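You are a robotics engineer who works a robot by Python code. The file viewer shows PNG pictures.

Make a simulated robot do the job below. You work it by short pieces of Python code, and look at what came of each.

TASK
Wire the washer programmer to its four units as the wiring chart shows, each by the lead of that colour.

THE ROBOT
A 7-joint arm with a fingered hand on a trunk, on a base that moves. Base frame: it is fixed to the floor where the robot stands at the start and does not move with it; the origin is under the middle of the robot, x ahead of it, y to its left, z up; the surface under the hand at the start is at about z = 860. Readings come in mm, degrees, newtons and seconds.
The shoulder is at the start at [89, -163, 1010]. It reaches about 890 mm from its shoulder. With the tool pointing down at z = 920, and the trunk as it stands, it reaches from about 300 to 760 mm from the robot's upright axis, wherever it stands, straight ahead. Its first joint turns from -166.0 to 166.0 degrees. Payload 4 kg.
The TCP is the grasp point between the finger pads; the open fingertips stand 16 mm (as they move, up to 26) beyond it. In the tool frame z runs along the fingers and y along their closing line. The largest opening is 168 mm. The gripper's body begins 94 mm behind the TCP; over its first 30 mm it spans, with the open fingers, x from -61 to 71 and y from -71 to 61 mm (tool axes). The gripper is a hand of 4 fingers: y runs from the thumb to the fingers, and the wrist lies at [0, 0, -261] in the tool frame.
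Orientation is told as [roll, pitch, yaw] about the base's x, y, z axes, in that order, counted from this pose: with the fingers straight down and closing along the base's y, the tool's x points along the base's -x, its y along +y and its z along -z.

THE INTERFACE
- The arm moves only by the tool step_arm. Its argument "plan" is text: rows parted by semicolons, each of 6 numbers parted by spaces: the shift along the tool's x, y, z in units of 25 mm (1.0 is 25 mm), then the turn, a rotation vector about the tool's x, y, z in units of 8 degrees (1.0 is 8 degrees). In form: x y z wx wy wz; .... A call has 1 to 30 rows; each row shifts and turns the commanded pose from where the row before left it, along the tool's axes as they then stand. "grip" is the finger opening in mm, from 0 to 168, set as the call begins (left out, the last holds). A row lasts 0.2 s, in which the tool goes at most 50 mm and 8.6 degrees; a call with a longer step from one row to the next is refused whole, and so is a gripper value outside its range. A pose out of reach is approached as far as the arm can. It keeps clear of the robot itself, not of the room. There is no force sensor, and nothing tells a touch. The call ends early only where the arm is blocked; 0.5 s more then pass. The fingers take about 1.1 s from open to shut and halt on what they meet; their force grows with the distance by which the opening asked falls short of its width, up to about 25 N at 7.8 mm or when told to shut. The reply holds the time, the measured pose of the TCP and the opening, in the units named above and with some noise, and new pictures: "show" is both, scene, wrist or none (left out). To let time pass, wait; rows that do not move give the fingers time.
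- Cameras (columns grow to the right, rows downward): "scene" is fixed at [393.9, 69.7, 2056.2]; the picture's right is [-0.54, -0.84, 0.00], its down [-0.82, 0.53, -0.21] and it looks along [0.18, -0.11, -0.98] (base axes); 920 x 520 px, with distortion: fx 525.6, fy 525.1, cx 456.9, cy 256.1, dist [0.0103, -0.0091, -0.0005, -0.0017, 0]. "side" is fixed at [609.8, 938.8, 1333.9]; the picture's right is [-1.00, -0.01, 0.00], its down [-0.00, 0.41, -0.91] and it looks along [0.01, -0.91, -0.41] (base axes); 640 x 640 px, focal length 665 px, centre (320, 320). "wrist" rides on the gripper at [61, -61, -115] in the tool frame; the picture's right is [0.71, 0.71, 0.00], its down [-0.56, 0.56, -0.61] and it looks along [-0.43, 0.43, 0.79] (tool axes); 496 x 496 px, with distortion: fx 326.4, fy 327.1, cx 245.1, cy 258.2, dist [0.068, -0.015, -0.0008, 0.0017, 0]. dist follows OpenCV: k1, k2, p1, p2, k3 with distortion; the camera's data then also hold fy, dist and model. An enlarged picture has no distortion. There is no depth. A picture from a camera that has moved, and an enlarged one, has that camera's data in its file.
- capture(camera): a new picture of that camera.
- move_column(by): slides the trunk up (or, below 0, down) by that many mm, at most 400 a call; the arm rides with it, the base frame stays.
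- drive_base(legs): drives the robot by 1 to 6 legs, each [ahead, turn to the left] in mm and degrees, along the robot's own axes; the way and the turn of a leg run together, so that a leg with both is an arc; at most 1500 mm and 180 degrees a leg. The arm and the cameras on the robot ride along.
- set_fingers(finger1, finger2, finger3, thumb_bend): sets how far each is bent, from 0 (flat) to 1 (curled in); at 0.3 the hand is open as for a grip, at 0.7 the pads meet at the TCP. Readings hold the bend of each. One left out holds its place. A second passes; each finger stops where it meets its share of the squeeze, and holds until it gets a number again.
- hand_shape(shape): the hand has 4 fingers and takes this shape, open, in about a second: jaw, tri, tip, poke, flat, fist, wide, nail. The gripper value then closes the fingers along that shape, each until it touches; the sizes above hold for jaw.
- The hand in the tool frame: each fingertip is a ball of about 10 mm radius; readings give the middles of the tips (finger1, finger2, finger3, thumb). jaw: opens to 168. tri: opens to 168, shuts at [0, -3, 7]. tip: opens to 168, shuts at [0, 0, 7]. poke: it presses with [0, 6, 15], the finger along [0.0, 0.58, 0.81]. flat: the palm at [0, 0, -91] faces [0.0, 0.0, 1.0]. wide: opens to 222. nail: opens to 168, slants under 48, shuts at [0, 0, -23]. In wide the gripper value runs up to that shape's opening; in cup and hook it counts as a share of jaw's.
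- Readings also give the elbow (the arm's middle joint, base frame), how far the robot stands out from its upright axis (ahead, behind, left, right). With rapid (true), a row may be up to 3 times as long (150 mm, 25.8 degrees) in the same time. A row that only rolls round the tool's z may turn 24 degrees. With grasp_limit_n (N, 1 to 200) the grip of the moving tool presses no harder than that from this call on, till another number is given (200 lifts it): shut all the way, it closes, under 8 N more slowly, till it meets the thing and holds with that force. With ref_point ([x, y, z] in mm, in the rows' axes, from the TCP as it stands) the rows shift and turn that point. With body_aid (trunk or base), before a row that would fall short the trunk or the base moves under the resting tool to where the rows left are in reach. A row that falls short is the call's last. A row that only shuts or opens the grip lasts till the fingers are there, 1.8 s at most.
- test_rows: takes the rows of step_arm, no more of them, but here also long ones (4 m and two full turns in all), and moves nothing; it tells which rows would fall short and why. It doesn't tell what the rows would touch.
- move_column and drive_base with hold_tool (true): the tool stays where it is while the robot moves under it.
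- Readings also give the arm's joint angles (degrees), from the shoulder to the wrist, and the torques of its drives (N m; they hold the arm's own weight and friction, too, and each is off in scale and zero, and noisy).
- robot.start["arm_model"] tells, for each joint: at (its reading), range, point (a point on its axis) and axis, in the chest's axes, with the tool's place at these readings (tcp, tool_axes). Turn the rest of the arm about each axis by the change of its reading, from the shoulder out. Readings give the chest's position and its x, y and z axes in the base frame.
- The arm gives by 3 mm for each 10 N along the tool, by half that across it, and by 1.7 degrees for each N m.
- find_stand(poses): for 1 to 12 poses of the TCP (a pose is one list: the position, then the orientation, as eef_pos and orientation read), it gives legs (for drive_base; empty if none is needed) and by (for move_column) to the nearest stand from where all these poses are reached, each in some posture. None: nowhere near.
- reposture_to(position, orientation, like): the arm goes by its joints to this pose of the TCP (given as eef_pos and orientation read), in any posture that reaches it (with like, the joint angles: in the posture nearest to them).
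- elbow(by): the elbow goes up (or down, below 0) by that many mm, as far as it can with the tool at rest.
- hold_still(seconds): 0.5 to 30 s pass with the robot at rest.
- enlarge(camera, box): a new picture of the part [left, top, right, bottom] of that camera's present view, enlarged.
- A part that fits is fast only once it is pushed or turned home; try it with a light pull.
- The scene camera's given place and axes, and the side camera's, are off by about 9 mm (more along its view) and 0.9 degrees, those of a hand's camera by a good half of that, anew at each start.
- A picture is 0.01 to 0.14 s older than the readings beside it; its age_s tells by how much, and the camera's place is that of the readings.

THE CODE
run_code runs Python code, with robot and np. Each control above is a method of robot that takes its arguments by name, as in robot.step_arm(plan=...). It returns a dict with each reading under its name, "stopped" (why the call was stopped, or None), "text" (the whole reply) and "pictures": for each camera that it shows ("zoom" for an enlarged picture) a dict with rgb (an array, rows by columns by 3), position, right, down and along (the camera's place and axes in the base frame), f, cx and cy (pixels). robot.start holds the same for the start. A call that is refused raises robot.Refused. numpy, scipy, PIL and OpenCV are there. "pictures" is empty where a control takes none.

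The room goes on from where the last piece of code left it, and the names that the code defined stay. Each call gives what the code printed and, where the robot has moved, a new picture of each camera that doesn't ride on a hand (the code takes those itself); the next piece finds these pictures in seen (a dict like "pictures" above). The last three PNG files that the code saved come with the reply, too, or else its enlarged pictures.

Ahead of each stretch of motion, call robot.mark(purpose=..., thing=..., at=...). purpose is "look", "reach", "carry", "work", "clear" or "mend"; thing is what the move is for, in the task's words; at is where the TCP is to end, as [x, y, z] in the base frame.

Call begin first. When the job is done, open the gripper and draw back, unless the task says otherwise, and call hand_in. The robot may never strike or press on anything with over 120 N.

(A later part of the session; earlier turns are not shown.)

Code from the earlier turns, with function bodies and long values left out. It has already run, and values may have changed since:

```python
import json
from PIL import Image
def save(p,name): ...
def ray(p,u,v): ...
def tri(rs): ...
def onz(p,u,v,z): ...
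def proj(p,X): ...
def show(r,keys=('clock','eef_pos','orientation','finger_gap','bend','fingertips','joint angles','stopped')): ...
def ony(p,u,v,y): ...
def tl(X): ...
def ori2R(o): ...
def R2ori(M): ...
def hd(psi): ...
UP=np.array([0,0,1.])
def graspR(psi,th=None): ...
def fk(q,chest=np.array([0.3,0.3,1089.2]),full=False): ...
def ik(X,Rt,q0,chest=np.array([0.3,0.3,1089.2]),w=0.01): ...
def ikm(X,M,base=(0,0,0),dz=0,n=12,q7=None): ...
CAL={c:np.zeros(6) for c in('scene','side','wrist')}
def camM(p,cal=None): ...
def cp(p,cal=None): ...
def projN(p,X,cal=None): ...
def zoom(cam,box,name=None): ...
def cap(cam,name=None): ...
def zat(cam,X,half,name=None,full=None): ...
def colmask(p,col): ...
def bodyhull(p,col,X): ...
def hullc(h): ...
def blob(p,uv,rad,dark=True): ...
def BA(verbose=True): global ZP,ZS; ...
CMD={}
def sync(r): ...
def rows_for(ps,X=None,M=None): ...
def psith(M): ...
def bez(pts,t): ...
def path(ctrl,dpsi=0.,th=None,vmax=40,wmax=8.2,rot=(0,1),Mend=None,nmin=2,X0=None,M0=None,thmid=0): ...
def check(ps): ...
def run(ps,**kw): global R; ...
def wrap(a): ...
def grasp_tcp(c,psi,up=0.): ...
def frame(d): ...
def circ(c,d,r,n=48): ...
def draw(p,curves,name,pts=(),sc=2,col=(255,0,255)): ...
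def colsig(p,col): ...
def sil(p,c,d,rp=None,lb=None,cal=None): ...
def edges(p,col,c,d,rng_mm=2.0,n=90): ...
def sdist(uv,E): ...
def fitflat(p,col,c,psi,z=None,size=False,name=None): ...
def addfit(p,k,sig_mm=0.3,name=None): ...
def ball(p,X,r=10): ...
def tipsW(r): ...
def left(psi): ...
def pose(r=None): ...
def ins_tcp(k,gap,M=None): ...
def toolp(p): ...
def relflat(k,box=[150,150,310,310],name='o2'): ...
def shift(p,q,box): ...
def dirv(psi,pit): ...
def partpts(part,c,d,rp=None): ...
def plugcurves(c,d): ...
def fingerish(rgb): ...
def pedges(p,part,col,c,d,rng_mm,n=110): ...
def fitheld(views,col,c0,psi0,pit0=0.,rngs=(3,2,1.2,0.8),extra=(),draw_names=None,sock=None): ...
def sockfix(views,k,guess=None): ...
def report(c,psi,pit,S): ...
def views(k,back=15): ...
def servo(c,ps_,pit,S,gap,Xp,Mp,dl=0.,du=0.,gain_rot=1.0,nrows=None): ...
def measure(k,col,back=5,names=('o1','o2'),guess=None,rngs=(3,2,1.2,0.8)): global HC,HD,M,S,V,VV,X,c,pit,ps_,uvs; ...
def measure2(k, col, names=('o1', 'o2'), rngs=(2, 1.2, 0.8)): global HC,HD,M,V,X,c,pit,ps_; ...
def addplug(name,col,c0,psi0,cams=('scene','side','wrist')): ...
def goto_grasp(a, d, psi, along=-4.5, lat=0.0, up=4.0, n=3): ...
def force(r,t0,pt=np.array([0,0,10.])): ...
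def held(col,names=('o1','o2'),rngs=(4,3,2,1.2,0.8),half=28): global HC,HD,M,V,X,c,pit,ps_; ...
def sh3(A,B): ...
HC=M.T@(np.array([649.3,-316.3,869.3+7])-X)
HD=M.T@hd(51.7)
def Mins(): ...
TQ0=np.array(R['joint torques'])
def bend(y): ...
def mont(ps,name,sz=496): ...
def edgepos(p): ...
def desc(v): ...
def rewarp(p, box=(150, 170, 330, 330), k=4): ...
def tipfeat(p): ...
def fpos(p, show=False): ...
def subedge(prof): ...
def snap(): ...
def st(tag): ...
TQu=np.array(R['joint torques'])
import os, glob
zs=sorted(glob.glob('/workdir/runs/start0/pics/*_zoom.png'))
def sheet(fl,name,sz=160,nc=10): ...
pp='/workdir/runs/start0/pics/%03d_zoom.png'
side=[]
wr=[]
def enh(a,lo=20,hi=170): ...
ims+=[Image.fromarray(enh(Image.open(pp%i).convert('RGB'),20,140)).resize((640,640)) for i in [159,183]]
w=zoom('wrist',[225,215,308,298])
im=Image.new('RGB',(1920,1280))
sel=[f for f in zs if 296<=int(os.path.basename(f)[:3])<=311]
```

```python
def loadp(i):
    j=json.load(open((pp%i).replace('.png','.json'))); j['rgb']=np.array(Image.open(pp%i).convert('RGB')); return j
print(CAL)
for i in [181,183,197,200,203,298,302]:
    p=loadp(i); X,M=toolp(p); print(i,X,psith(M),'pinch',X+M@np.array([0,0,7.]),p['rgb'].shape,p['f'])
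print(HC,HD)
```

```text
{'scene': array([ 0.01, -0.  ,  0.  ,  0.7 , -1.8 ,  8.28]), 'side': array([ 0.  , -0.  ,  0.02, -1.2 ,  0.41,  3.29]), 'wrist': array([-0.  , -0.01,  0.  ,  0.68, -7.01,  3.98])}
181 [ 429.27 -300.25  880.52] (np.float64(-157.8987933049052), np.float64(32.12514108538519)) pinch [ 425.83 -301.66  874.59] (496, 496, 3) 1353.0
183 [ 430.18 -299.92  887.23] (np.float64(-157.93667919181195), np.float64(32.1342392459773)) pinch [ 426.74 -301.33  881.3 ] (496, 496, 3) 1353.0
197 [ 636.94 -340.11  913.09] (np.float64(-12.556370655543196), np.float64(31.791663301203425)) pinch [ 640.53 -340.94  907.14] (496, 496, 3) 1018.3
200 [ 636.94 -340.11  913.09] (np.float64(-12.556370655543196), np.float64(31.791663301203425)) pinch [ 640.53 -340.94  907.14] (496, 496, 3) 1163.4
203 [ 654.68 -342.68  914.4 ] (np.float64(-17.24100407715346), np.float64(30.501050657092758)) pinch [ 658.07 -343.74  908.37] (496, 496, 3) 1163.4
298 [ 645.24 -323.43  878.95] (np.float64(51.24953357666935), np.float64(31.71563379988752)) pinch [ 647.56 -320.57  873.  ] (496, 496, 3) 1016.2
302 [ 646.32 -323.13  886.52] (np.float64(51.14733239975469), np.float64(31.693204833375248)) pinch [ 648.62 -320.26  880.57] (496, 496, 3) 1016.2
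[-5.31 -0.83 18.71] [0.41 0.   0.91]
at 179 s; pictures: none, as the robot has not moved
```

```python
def lp(i,cam):
    p=loadp(i); p['cam']=cam; return p
out=[]
for (iw,isd,y2,yt,c0,psi0_) in [(203,204,14.5,-9.5,None,None),(302,303,14.,-13.,None,None)]:
    w=lp(iw,'wrist'); s=lp(isd,'side'); X,M=toolp(w); ps0=psith(M)[0]
    pin=X+M@np.array([0,(y2+yt)/2,7.])
    c,a1,a2=fitheld([w,s],'g',pin+4.5*hd(ps0)-5*UP,ps0+(4 if iw==203 else 0),0,rngs=(4,3,2,1.2,.8))
    d=c-pin; dv=dirv(a1,a2); al=d@dv; pr=d-al*dv
    print(iw,'c',c,a1,a2,'along %.1f'%al,'left %.2f'%(pr@left(a1)),'up %.2f'%pr[2])
    for p,nm in((w,'t1'),(s,'t2')):
        draw(p,[ball(p,X+M@np.array([0,y,7.]),10) for y in(y2,yt)]+plugcurves(c,dv),nm,pts=[X+M@np.array([0,y,7.]) for y in(y2,yt)]); out.append(Image.open(nm+'.png').copy().resize((900,900)))
im=Image.new('RGB',(1800,1800))
for i,a in enumerate(out): im.paste(a,((i%2)*900,(i//2)*900))
im.save('sh1.png')
```

```text
edges [('wrist', 'body', 72), ('wrist', 'boot', 27), ('side', 'body', 19), ('side', 'boot', 23)] med res 0.081 rp 6.54
203 c [ 662.83 -346.64  901.89] -12.195970306630683 0.33642306895134466 along 5.5 left 0.66 up -6.52
edges [('wrist', 'body', 80), ('wrist', 'boot', 36), ('side', 'body', 58), ('side', 'boot', 0)] med res 0.096 rp 6.8
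302 c [ 651.52 -317.42  874.98] 47.63246662343111 -0.7595122118468098 along 4.1 left 0.27 up -5.53
at 179 s; pictures: t1.png, t2.png, sh1.png
```

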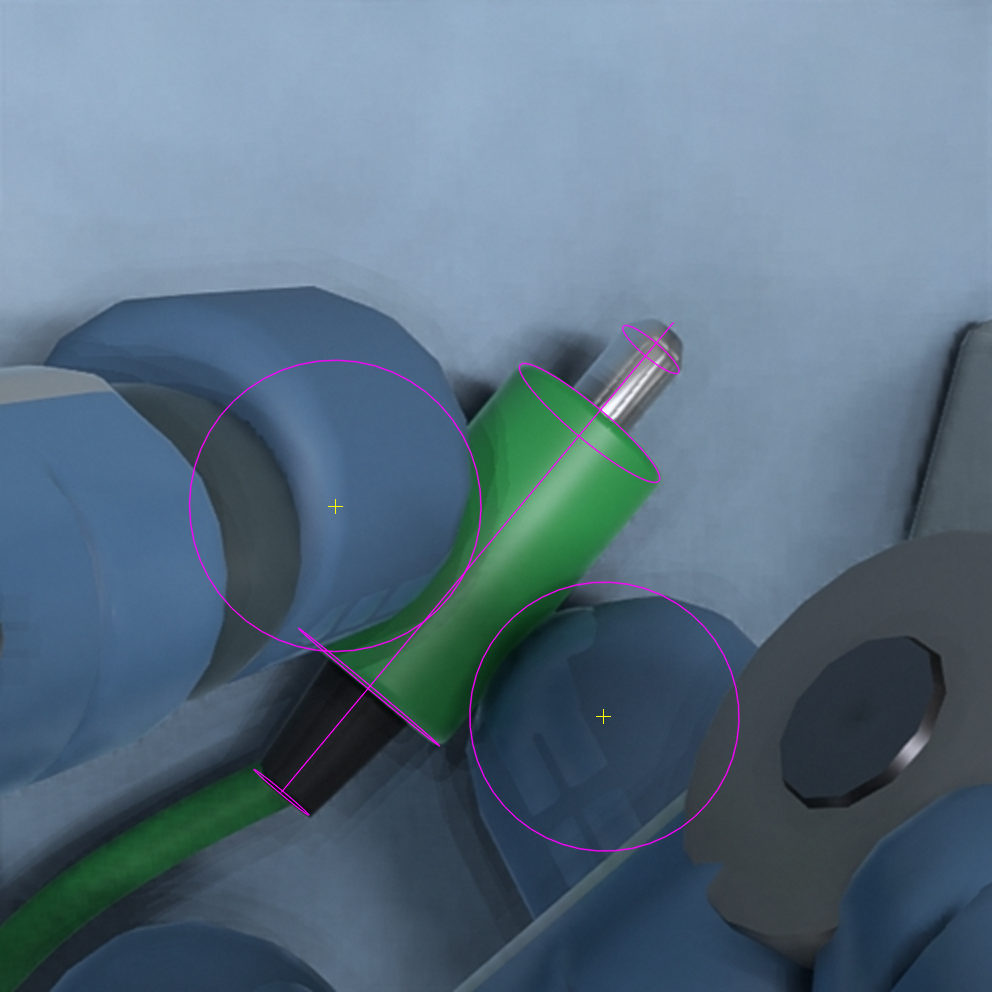

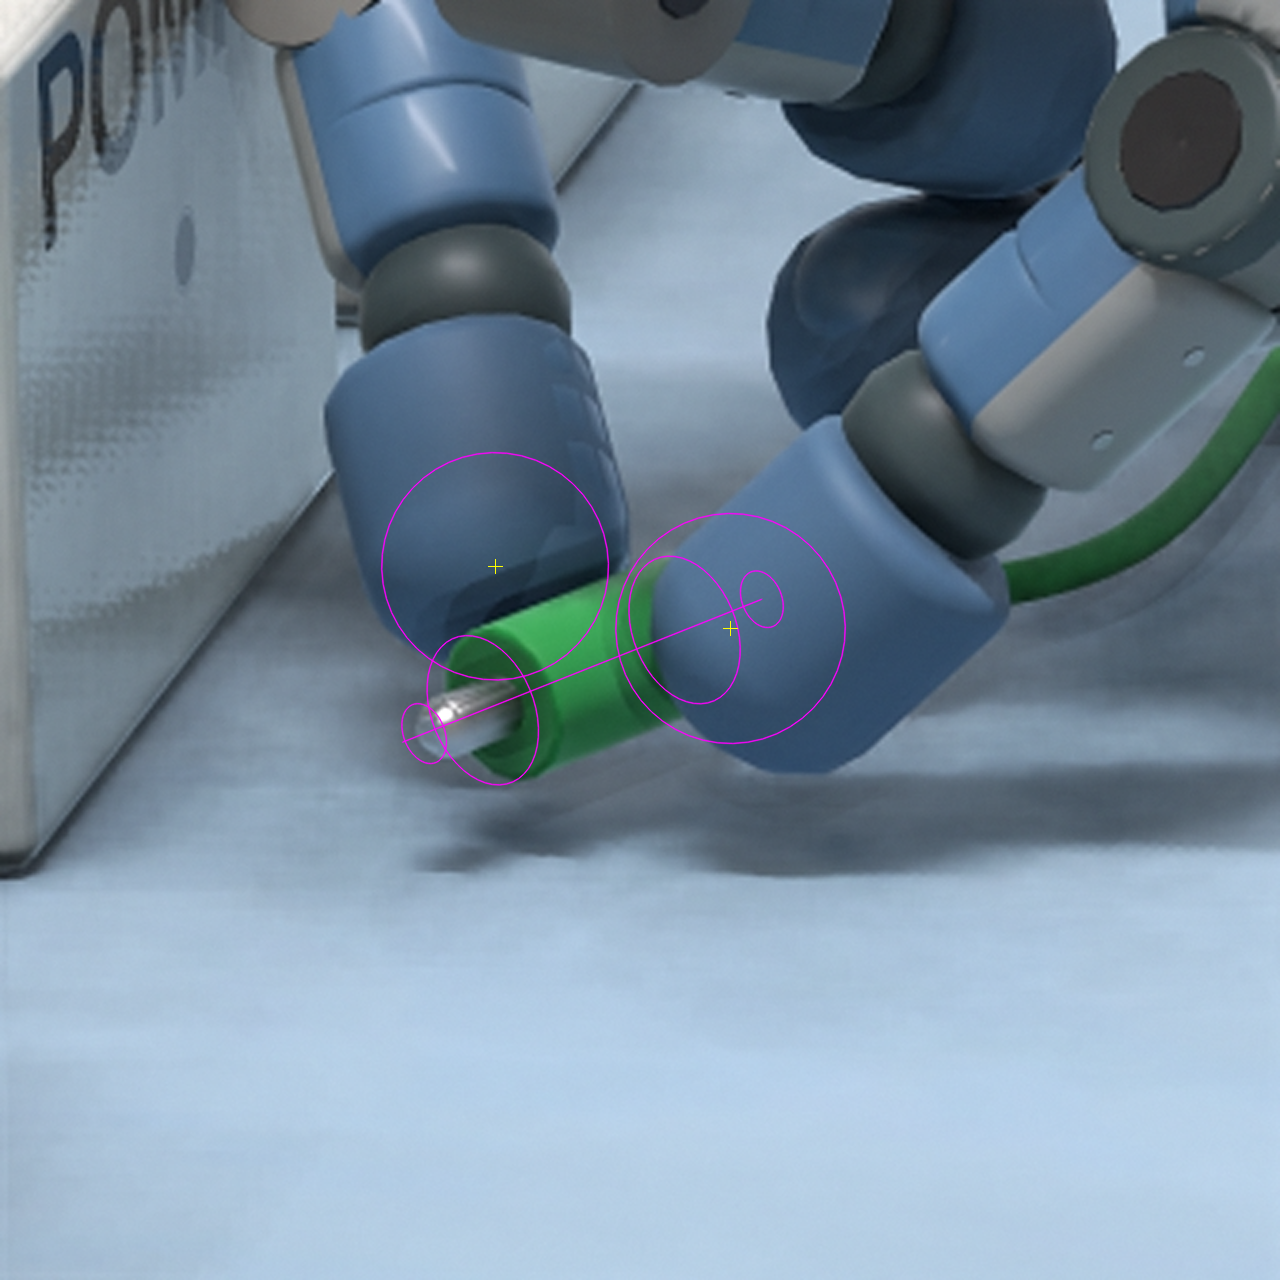

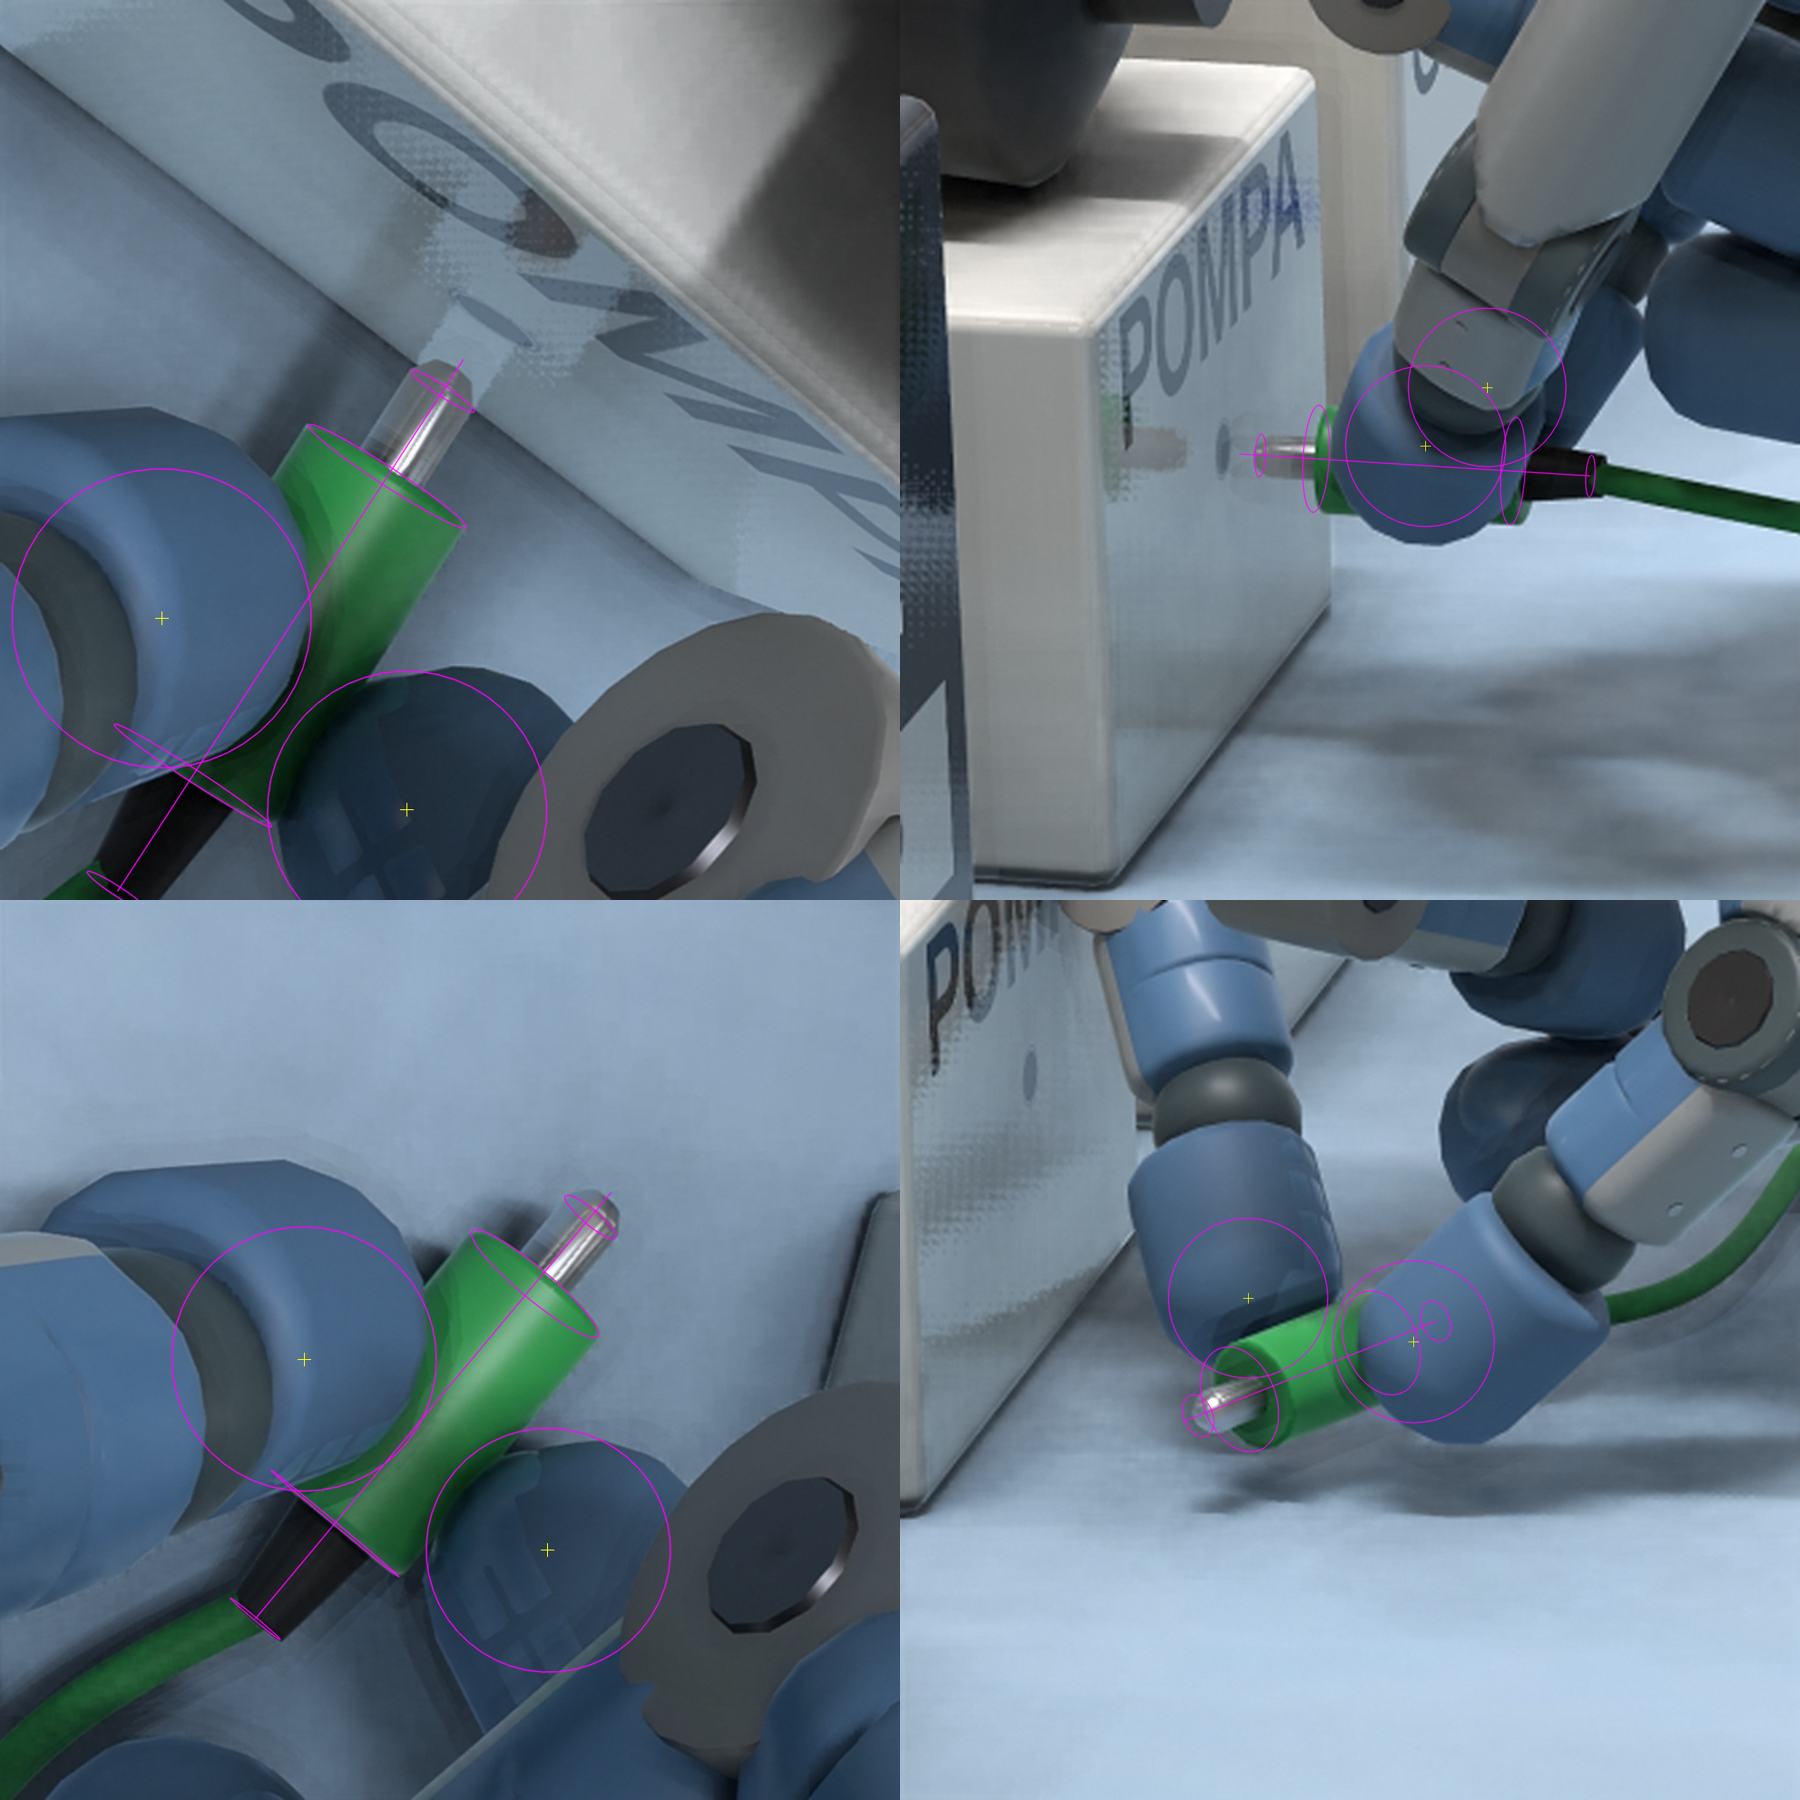

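```python
ims=[];lab=[]
for f in wr:
    i=int(os.path.basename(f)[:3]); p=lp(i,'wrist')
    if p['position'][2]>1100: continue
    X,M=toolp(p); z=(X+M@np.array([0,0,7.]))[2]-ZP
    lab.append((i,round(z,1)))
print(lab)
```

```text
[(227, np.float64(3.6)), (231, np.float64(4.8)), (235, np.float64(5.4)), (239, np.float64(7.3)), (242, np.float64(5.0)), (246, np.float64(5.7)), (250, np.float64(18.5)), (254, np.float64(18.2)), (257, np.float64(11.4)), (261, np.float64(4.8)), (262, np.float64(4.8)), (267, np.float64(4.0)), (270, np.float64(4.4)), (275, np.float64(13.8)), (279, np.float64(13.8)), (281, np.float64(3.3)), (285, np.float64(3.8)), (288, np.float64(3.8)), (290, np.float64(4.1)), (296, np.float64(3.7)), (298, np.float64(3.7)), (302, np.float64(11.3)), (305, np.float64(11.3)), (310, np.float64(38.6)), (318, np.float64(19.0)), (321, np.float64(3.8)), (325, np.float64(4.0)), (329, np.float64(12.4)), (332, np.float64(12.6)), (336, np.float64(3.5)), (339, np.float64(3.6)), (343, np.float64(4.0)), (347, np.float64(10.6)), (350, np.float64(10.7)), (353, np.float64(10.7)), (356, np.float64(3.2)), (358, np.float64(3.2)), (361, np.float64(11.3)), (364, np.float64(11.4)), (368, np.float64(11.3)), (370, np.float64(11.3)), (372, np.float64(11.3)), (373, np.float64(11.3)), (374, np.float64(11.3)), (375, np.float64(11.3)), (376, np.float64(11.3)), (380, np.float64(11.3)), (382, np.float64(6.6)), (386, np.float64(3.5)), (390, np.float64(10.4)), (393, np.float64(10.5)), (397, np.float64(10.4)), (399, np.float64(10.4)), (402, np.float64(12.6)), (404, np.float64(6.9)), (407, np.float64(13.0)), (410, np.float64(13.1)), (414, np.float64(13.1)), (416, np.float64(4.2)), (417, np.float64(4.2)), (420, np.float64(4.2)), (424, np.float64(4.2)), (427, np.float64(4.3)), (431, np.float64(4.3)),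 (434, np.float64(4.3)), (437, np.float64(4.3)), (441, np.float64(10.8)), (444, np.float64(10.6)), (447, np.float64(10.5)), (450, np.float64(10.5)), (452, np.float64(3.5)), (455, np.float64(4.4)), (458, np.float64(4.6)), (469, np.float64(3.9)), (472, np.float64(8.7)), (475, np.float64(8.6)), (480, np.float64(8.5)), (484, np.float64(6.1)), (487, np.float64(7.9)), (490, np.float64(10.1)), (493, np.float64(11.7)), (496, np.float64(11.7)), (499, np.float64(3.7)), (500, np.float64(3.7)), (503, np.float64(3.4)), (506, np.float64(5.2)), (511, np.float64(5.6)), (514, np.float64(5.6)), (517, np.float64(5.6)), (521, np.float64(13.3)), (524, np.float64(13.3)), (529, np.float64(13.2)), (532, np.float64(13.2)), (535, np.float64(6.8)), (538, np.float64(6.5)), (541, np.float64(6.5)), (545, np.float64(6.5)), (547, np.float64(4.6)), (548, np.float64(4.6)), (551, np.float64(4.6)), (554, np.float64(4.6)), (559, np.float64(5.6)), (562, np.float64(5.7)), (565, np.float64(5.8)), (569, np.float64(12.4)), (572, np.float64(12.3)), (575, np.float64(12.3)), (578, np.float64(14.7)), (579, np.float64(14.7)), (582, np.float64(5.4)), (585, np.float64(4.0)), (589, np.float64(12.8)), (592, np.float64(12.7)), (596, np.float64(5.4)), (599, np.float64(5.3)), (602, np.float64(6.2)), (605, np.float64(6.1)), (608, np.float64(5.9)), (611, np.float64(7.2)), (615, np.float64(4.1)), (618, np.float64(4.0)), (621, np.float64(4.0)), (625, np.float64(11.3)), (628, np.float64(11.4)), (633, np.float64(17.2)), (636, np.float64(11.5)), (639, np.float64(11.5)), (642, np.float64(10.9))]
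at 179 s; pictures: none, as the robot has not moved
```

```python
a,d=relflat('g1',[170,160,310,300],'o2'); print(CMD['X'],psith(CMD['M']),TQ0,TQu)
```

```text
g1 [ 633.57 -310.67  869.27] 61.3 (83, 0.14931724656765724) pinch rel: along -4.4 left 3.1 up 10.9 psi tool 58.5 tcp [ 626.76 -316.19  886.13]
[ 627.76 -314.34  885.85] (np.float64(58.600715867075856), np.float64(32.00007233325983)) [ -0.12   0.24 -13.95  -3.89  -1.33  -0.39   0.06] [ -0.08   0.21 -13.77  -4.05  -1.45  -0.14   0.08]
at 179 s; pictures: o2.png
```

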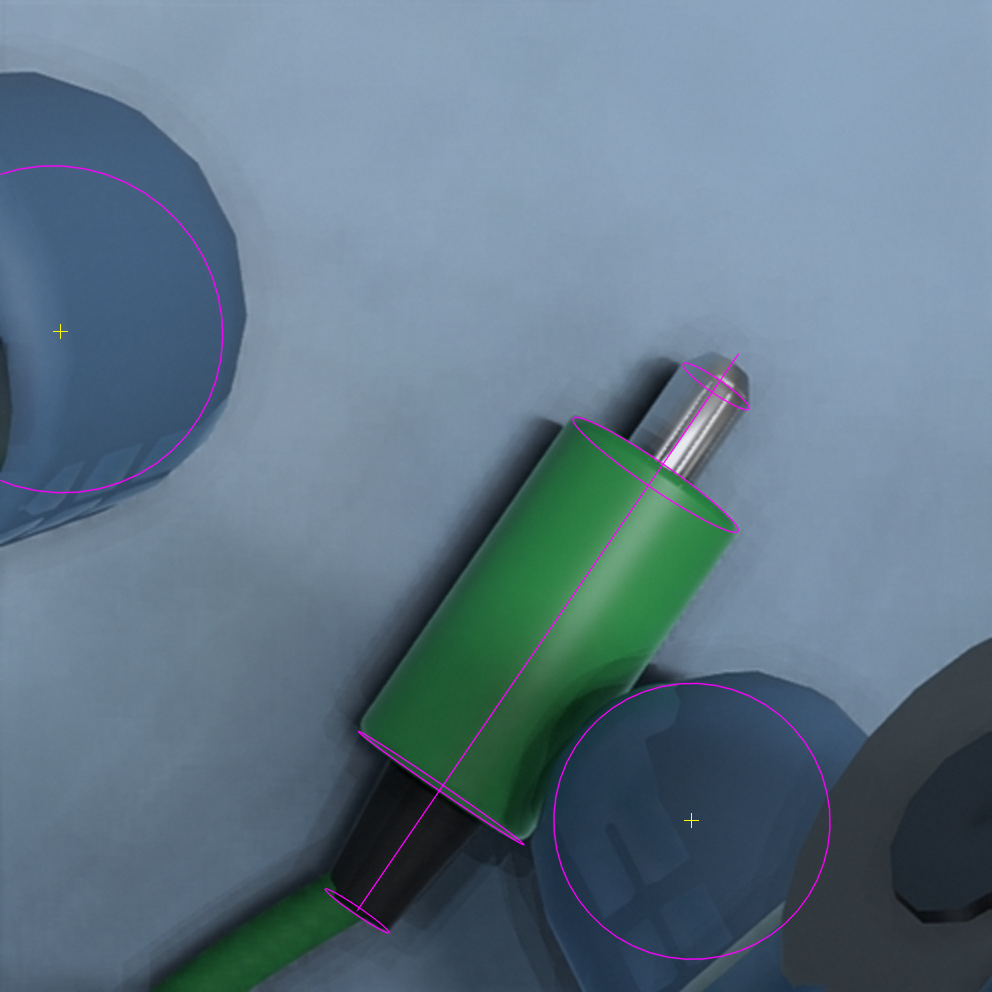

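```python
robot.mark(purpose='mend',thing='green plug',at=[630,-316,879.5])
R=robot.set_fingers(finger2=0.652,thumb_bend=0.652); print(R['fingertips'])
run(goto_grasp(a,d,61.0,along=-3.0,lat=-0.9,up=4.3,n=3),grasp_limit_n=3)
seq=[];seqs=[]
st('down'); a,d=relflat('g1',[170,160,310,300],'o2')
```

```text
[[-22.9, -0.3, -52.0], [0.9, 20.4, 7.6], [-20.4, 0.8, -25.2], [0.7, -19.2, 7.0]]
t 180.5 pos [629.7, -316.3, 878.6] err [-2.42, -1.19, -0.64] [-0.05, 0.12, 0.15] q [52.5, 0.4, 44.5, 88.3, -49.0, 50.4, 14.0] stopped None
down 180.5 cmdz 879.2 toolz 878.96 [0.9, 20.4, 7.6] [0.7, -19.2, 7.0] [ 0.2 -0.1 -1. ]
g1 [ 634.19 -310.44  869.27] 61.2 (90, 0.1587849975056957) pinch rel: along -3.3 left -0.3 up 3.7 psi tool 61.1 tcp [ 631.1  -316.72  878.96]
at 181 s; pictures: scene, side, o2.png
```

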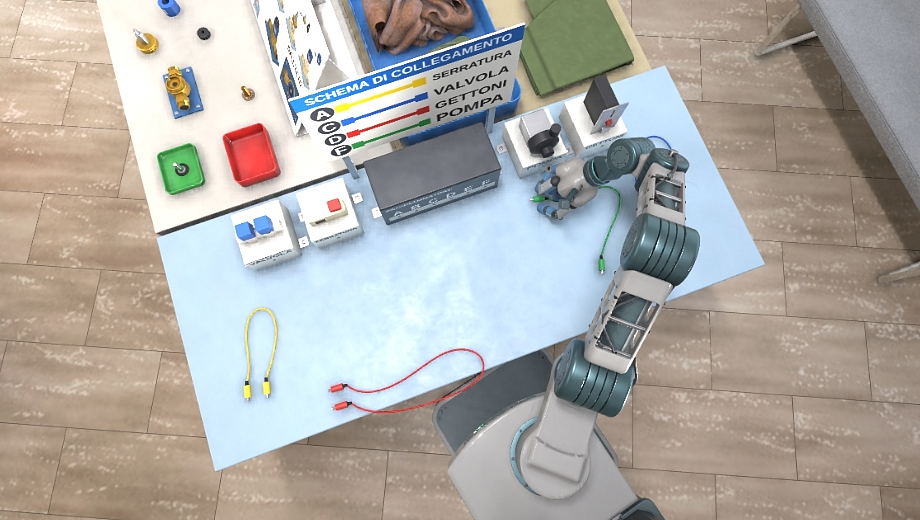

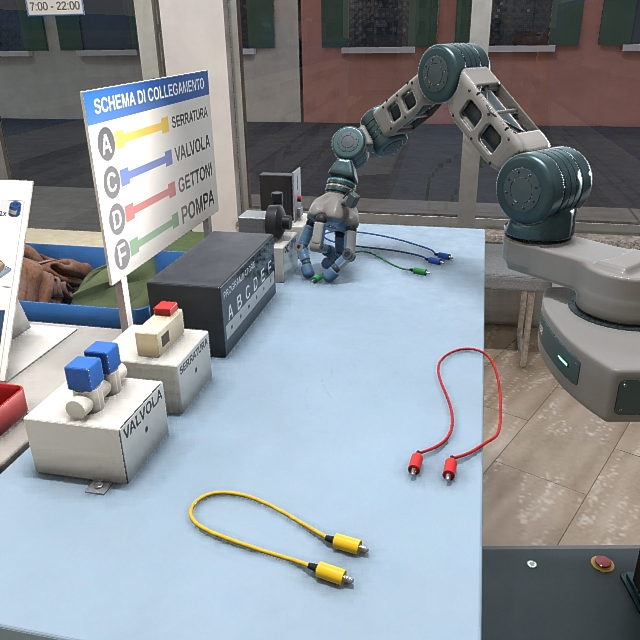

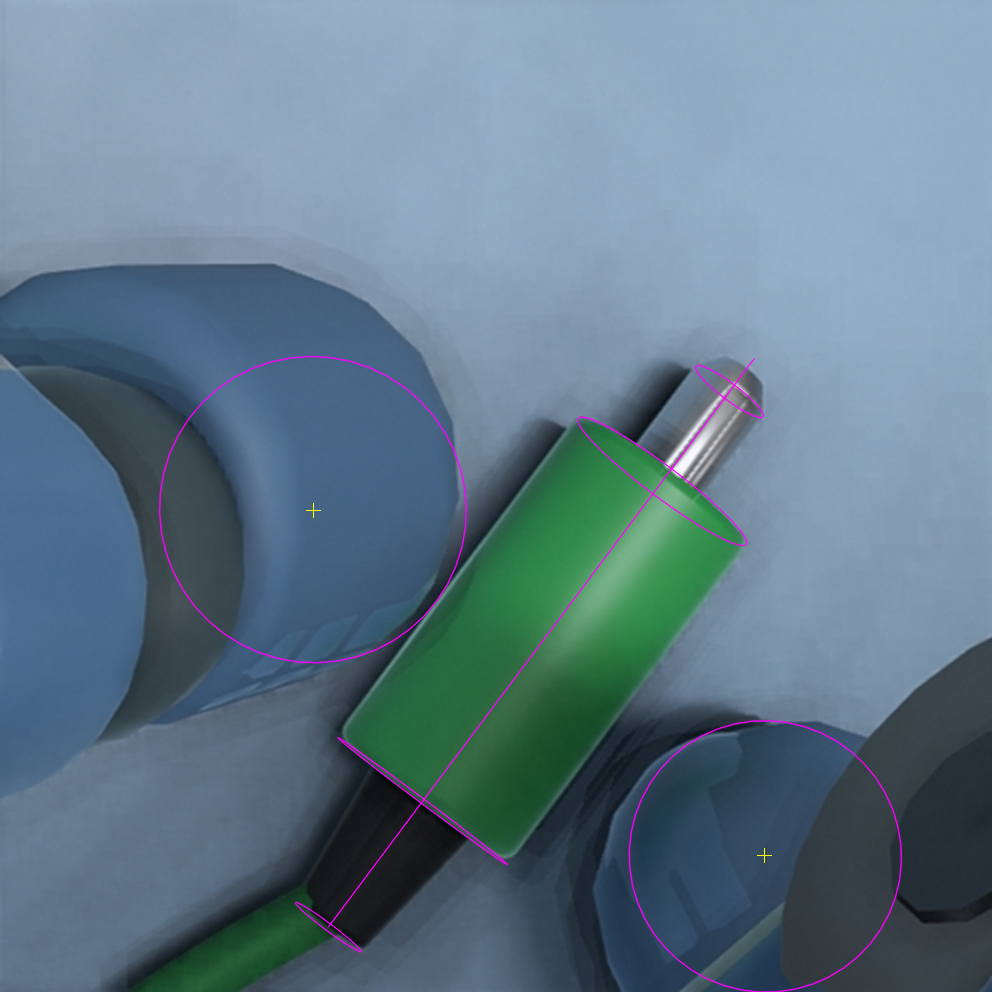

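```python
R=robot.set_fingers(finger2=0.72,thumb_bend=0.72); st('c1')
R=robot.hold_still(seconds=0.7); st('c2')
mont(seq[-3:],'w'); mont(seqs[-3:],'s')
```

```text
c1 181.8 cmdz 879.2 toolz 879.19 [-1.0, 16.9, 6.9] [-0.4, -16.9, 6.7] [-0.   0.  -0.2]
c2 182.5 cmdz 879.2 toolz 879.19 [0.2, 15.9, 7.1] [-0.5, -14.9, 5.6] [ 0.1 -0.1 -0.1]
at 183 s; pictures: scene, side, w.png, s.png
```

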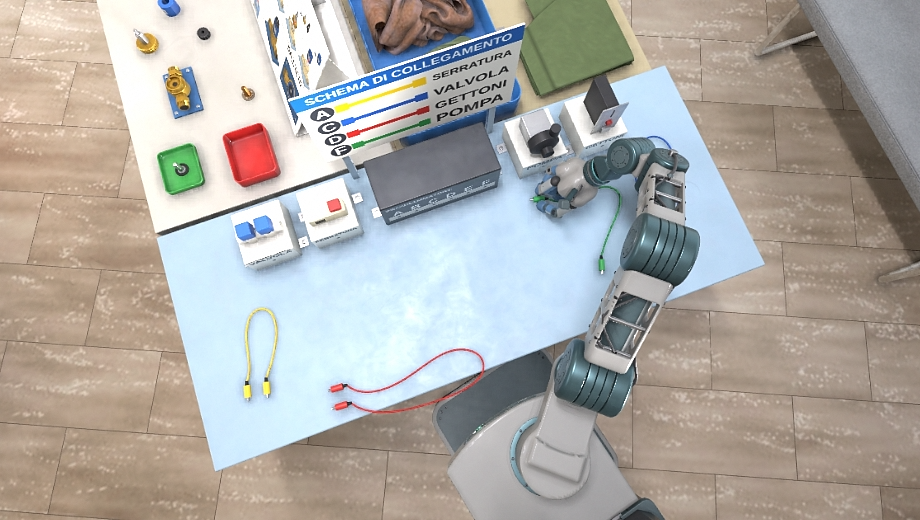

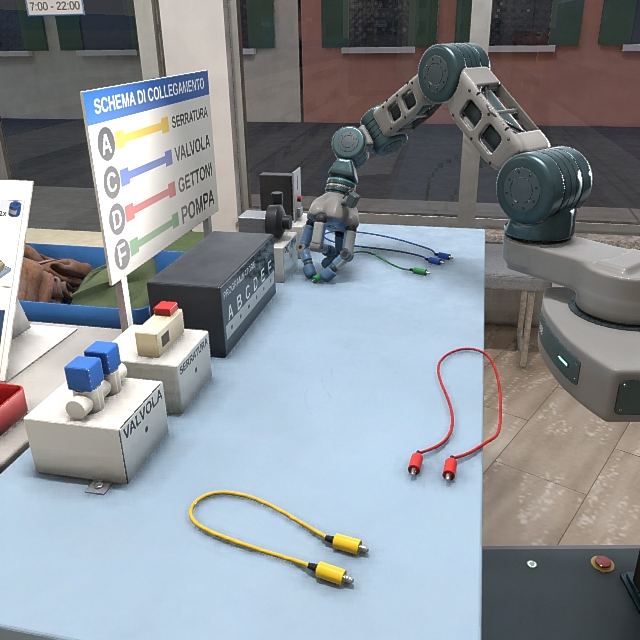

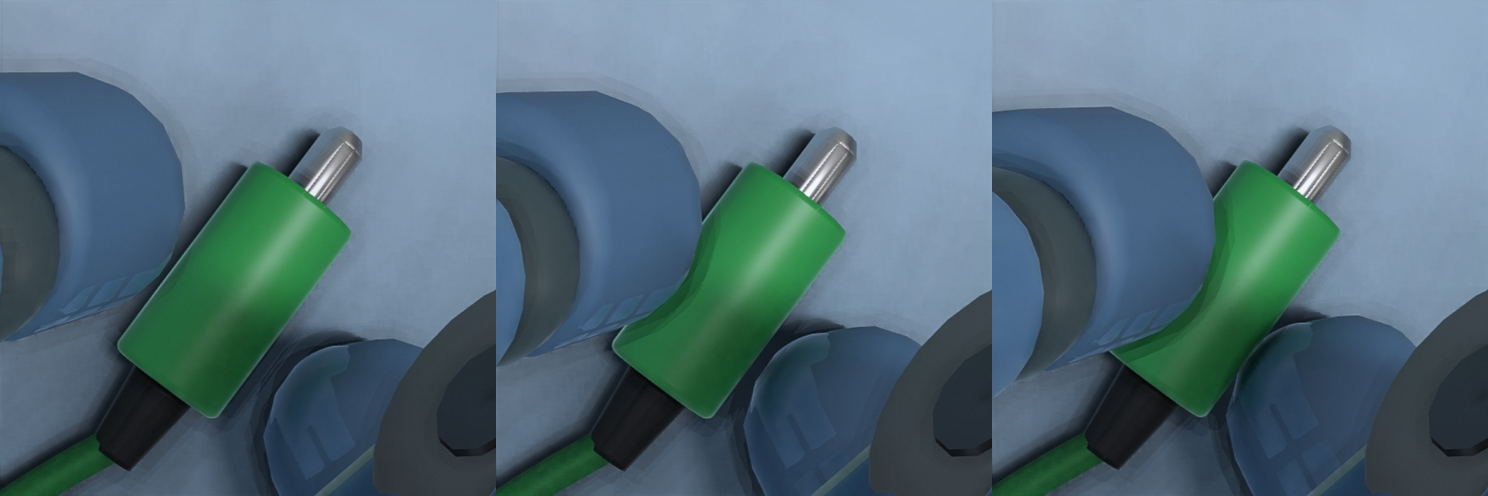

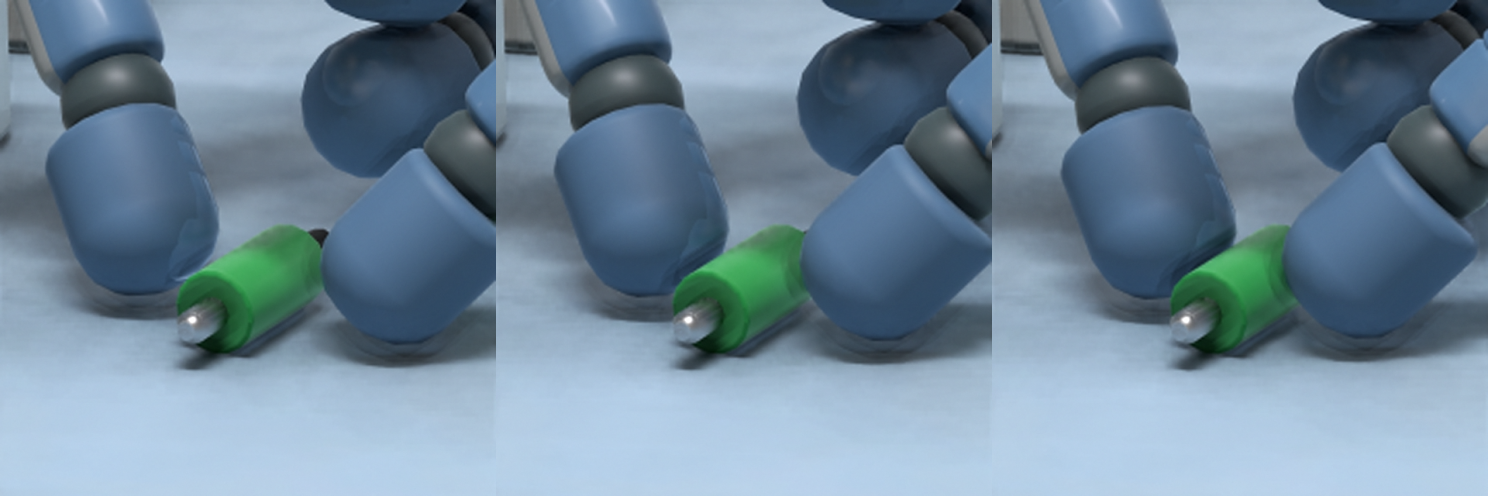

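```python
for i in range(3):
    R=robot.hold_still(seconds=0.5); st('c%d'%(i+3))
mont(seq[-3:],'w'); mont(seqs[-3:],'s')
```

```text
c3 183.2 cmdz 879.2 toolz 879.29 [0.2, 15.3, 6.6] [0.5, -13.7, 7.3] [ 0.1 -0.2 -0.1]
c4 183.7 cmdz 879.2 toolz 879.39 [0.2, 15.3, 6.6] [-0.2, -13.1, 7.9] [ 0.1 -0.2 -0.1]
c5 184.2 cmdz 879.2 toolz 879.93 [0.2, 15.3, 6.6] [-0.3, -13.0, 7.7] [-0.9 -0.2  0.9]
at 184 s; pictures: scene, side, w.png, s.png
```

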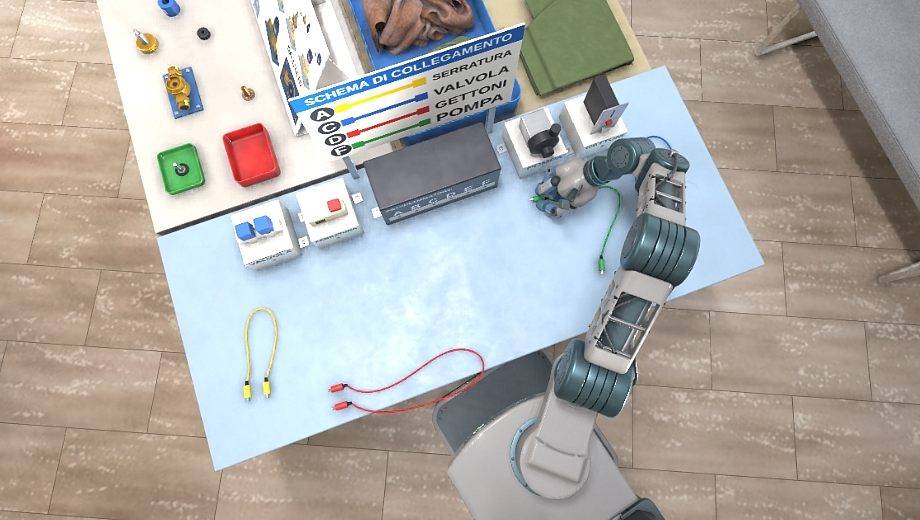

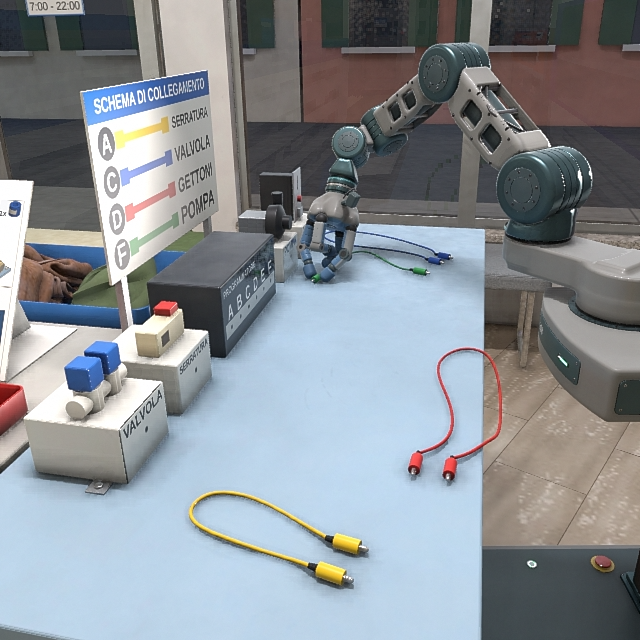

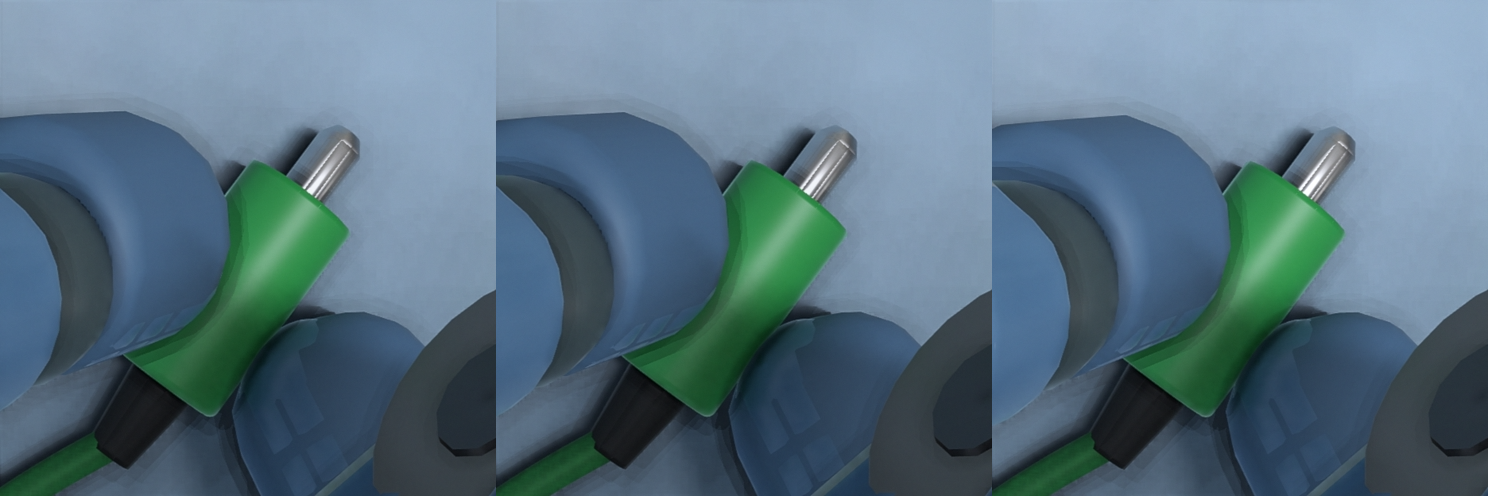

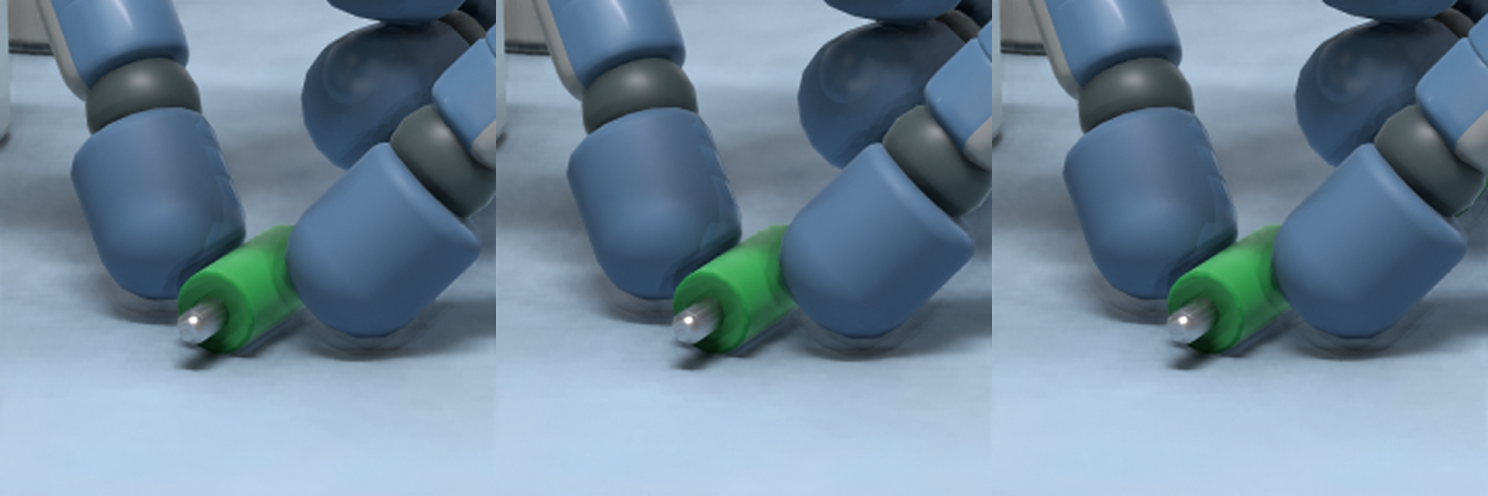

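```python
X0=CMD['X'].copy()
run([(X0+UP*4,CMD['M']),(X0+UP*9,CMD['M'])]); st('lift')
R=robot.hold_still(seconds=0.5); st('hold')
mont(seq[-3:],'w'); mont(seqs[-3:],'s')
```

```text
t 185.1 pos [629.9, -315.5, 888.2] err [-2.22, -0.39, -0.04] [-0.13, 0.17, 0.15] q [52.4, 0.7, 43.4, 87.9, -50.3, 51.3, 15.4] stopped None
lift 185.1 cmdz 888.2 toolz 889.27 [0.2, 15.3, 6.6] [0.5, -11.4, 6.5] [ 0.1 -0.1 -0.5]
hold 185.6 cmdz 888.2 toolz 889.17 [-0.2, 13.3, 6.2] [-0.7, -5.6, 5.0] [-0.2 -0.1  0.3]
at 186 s; pictures: scene, side, w.png, s.png
```

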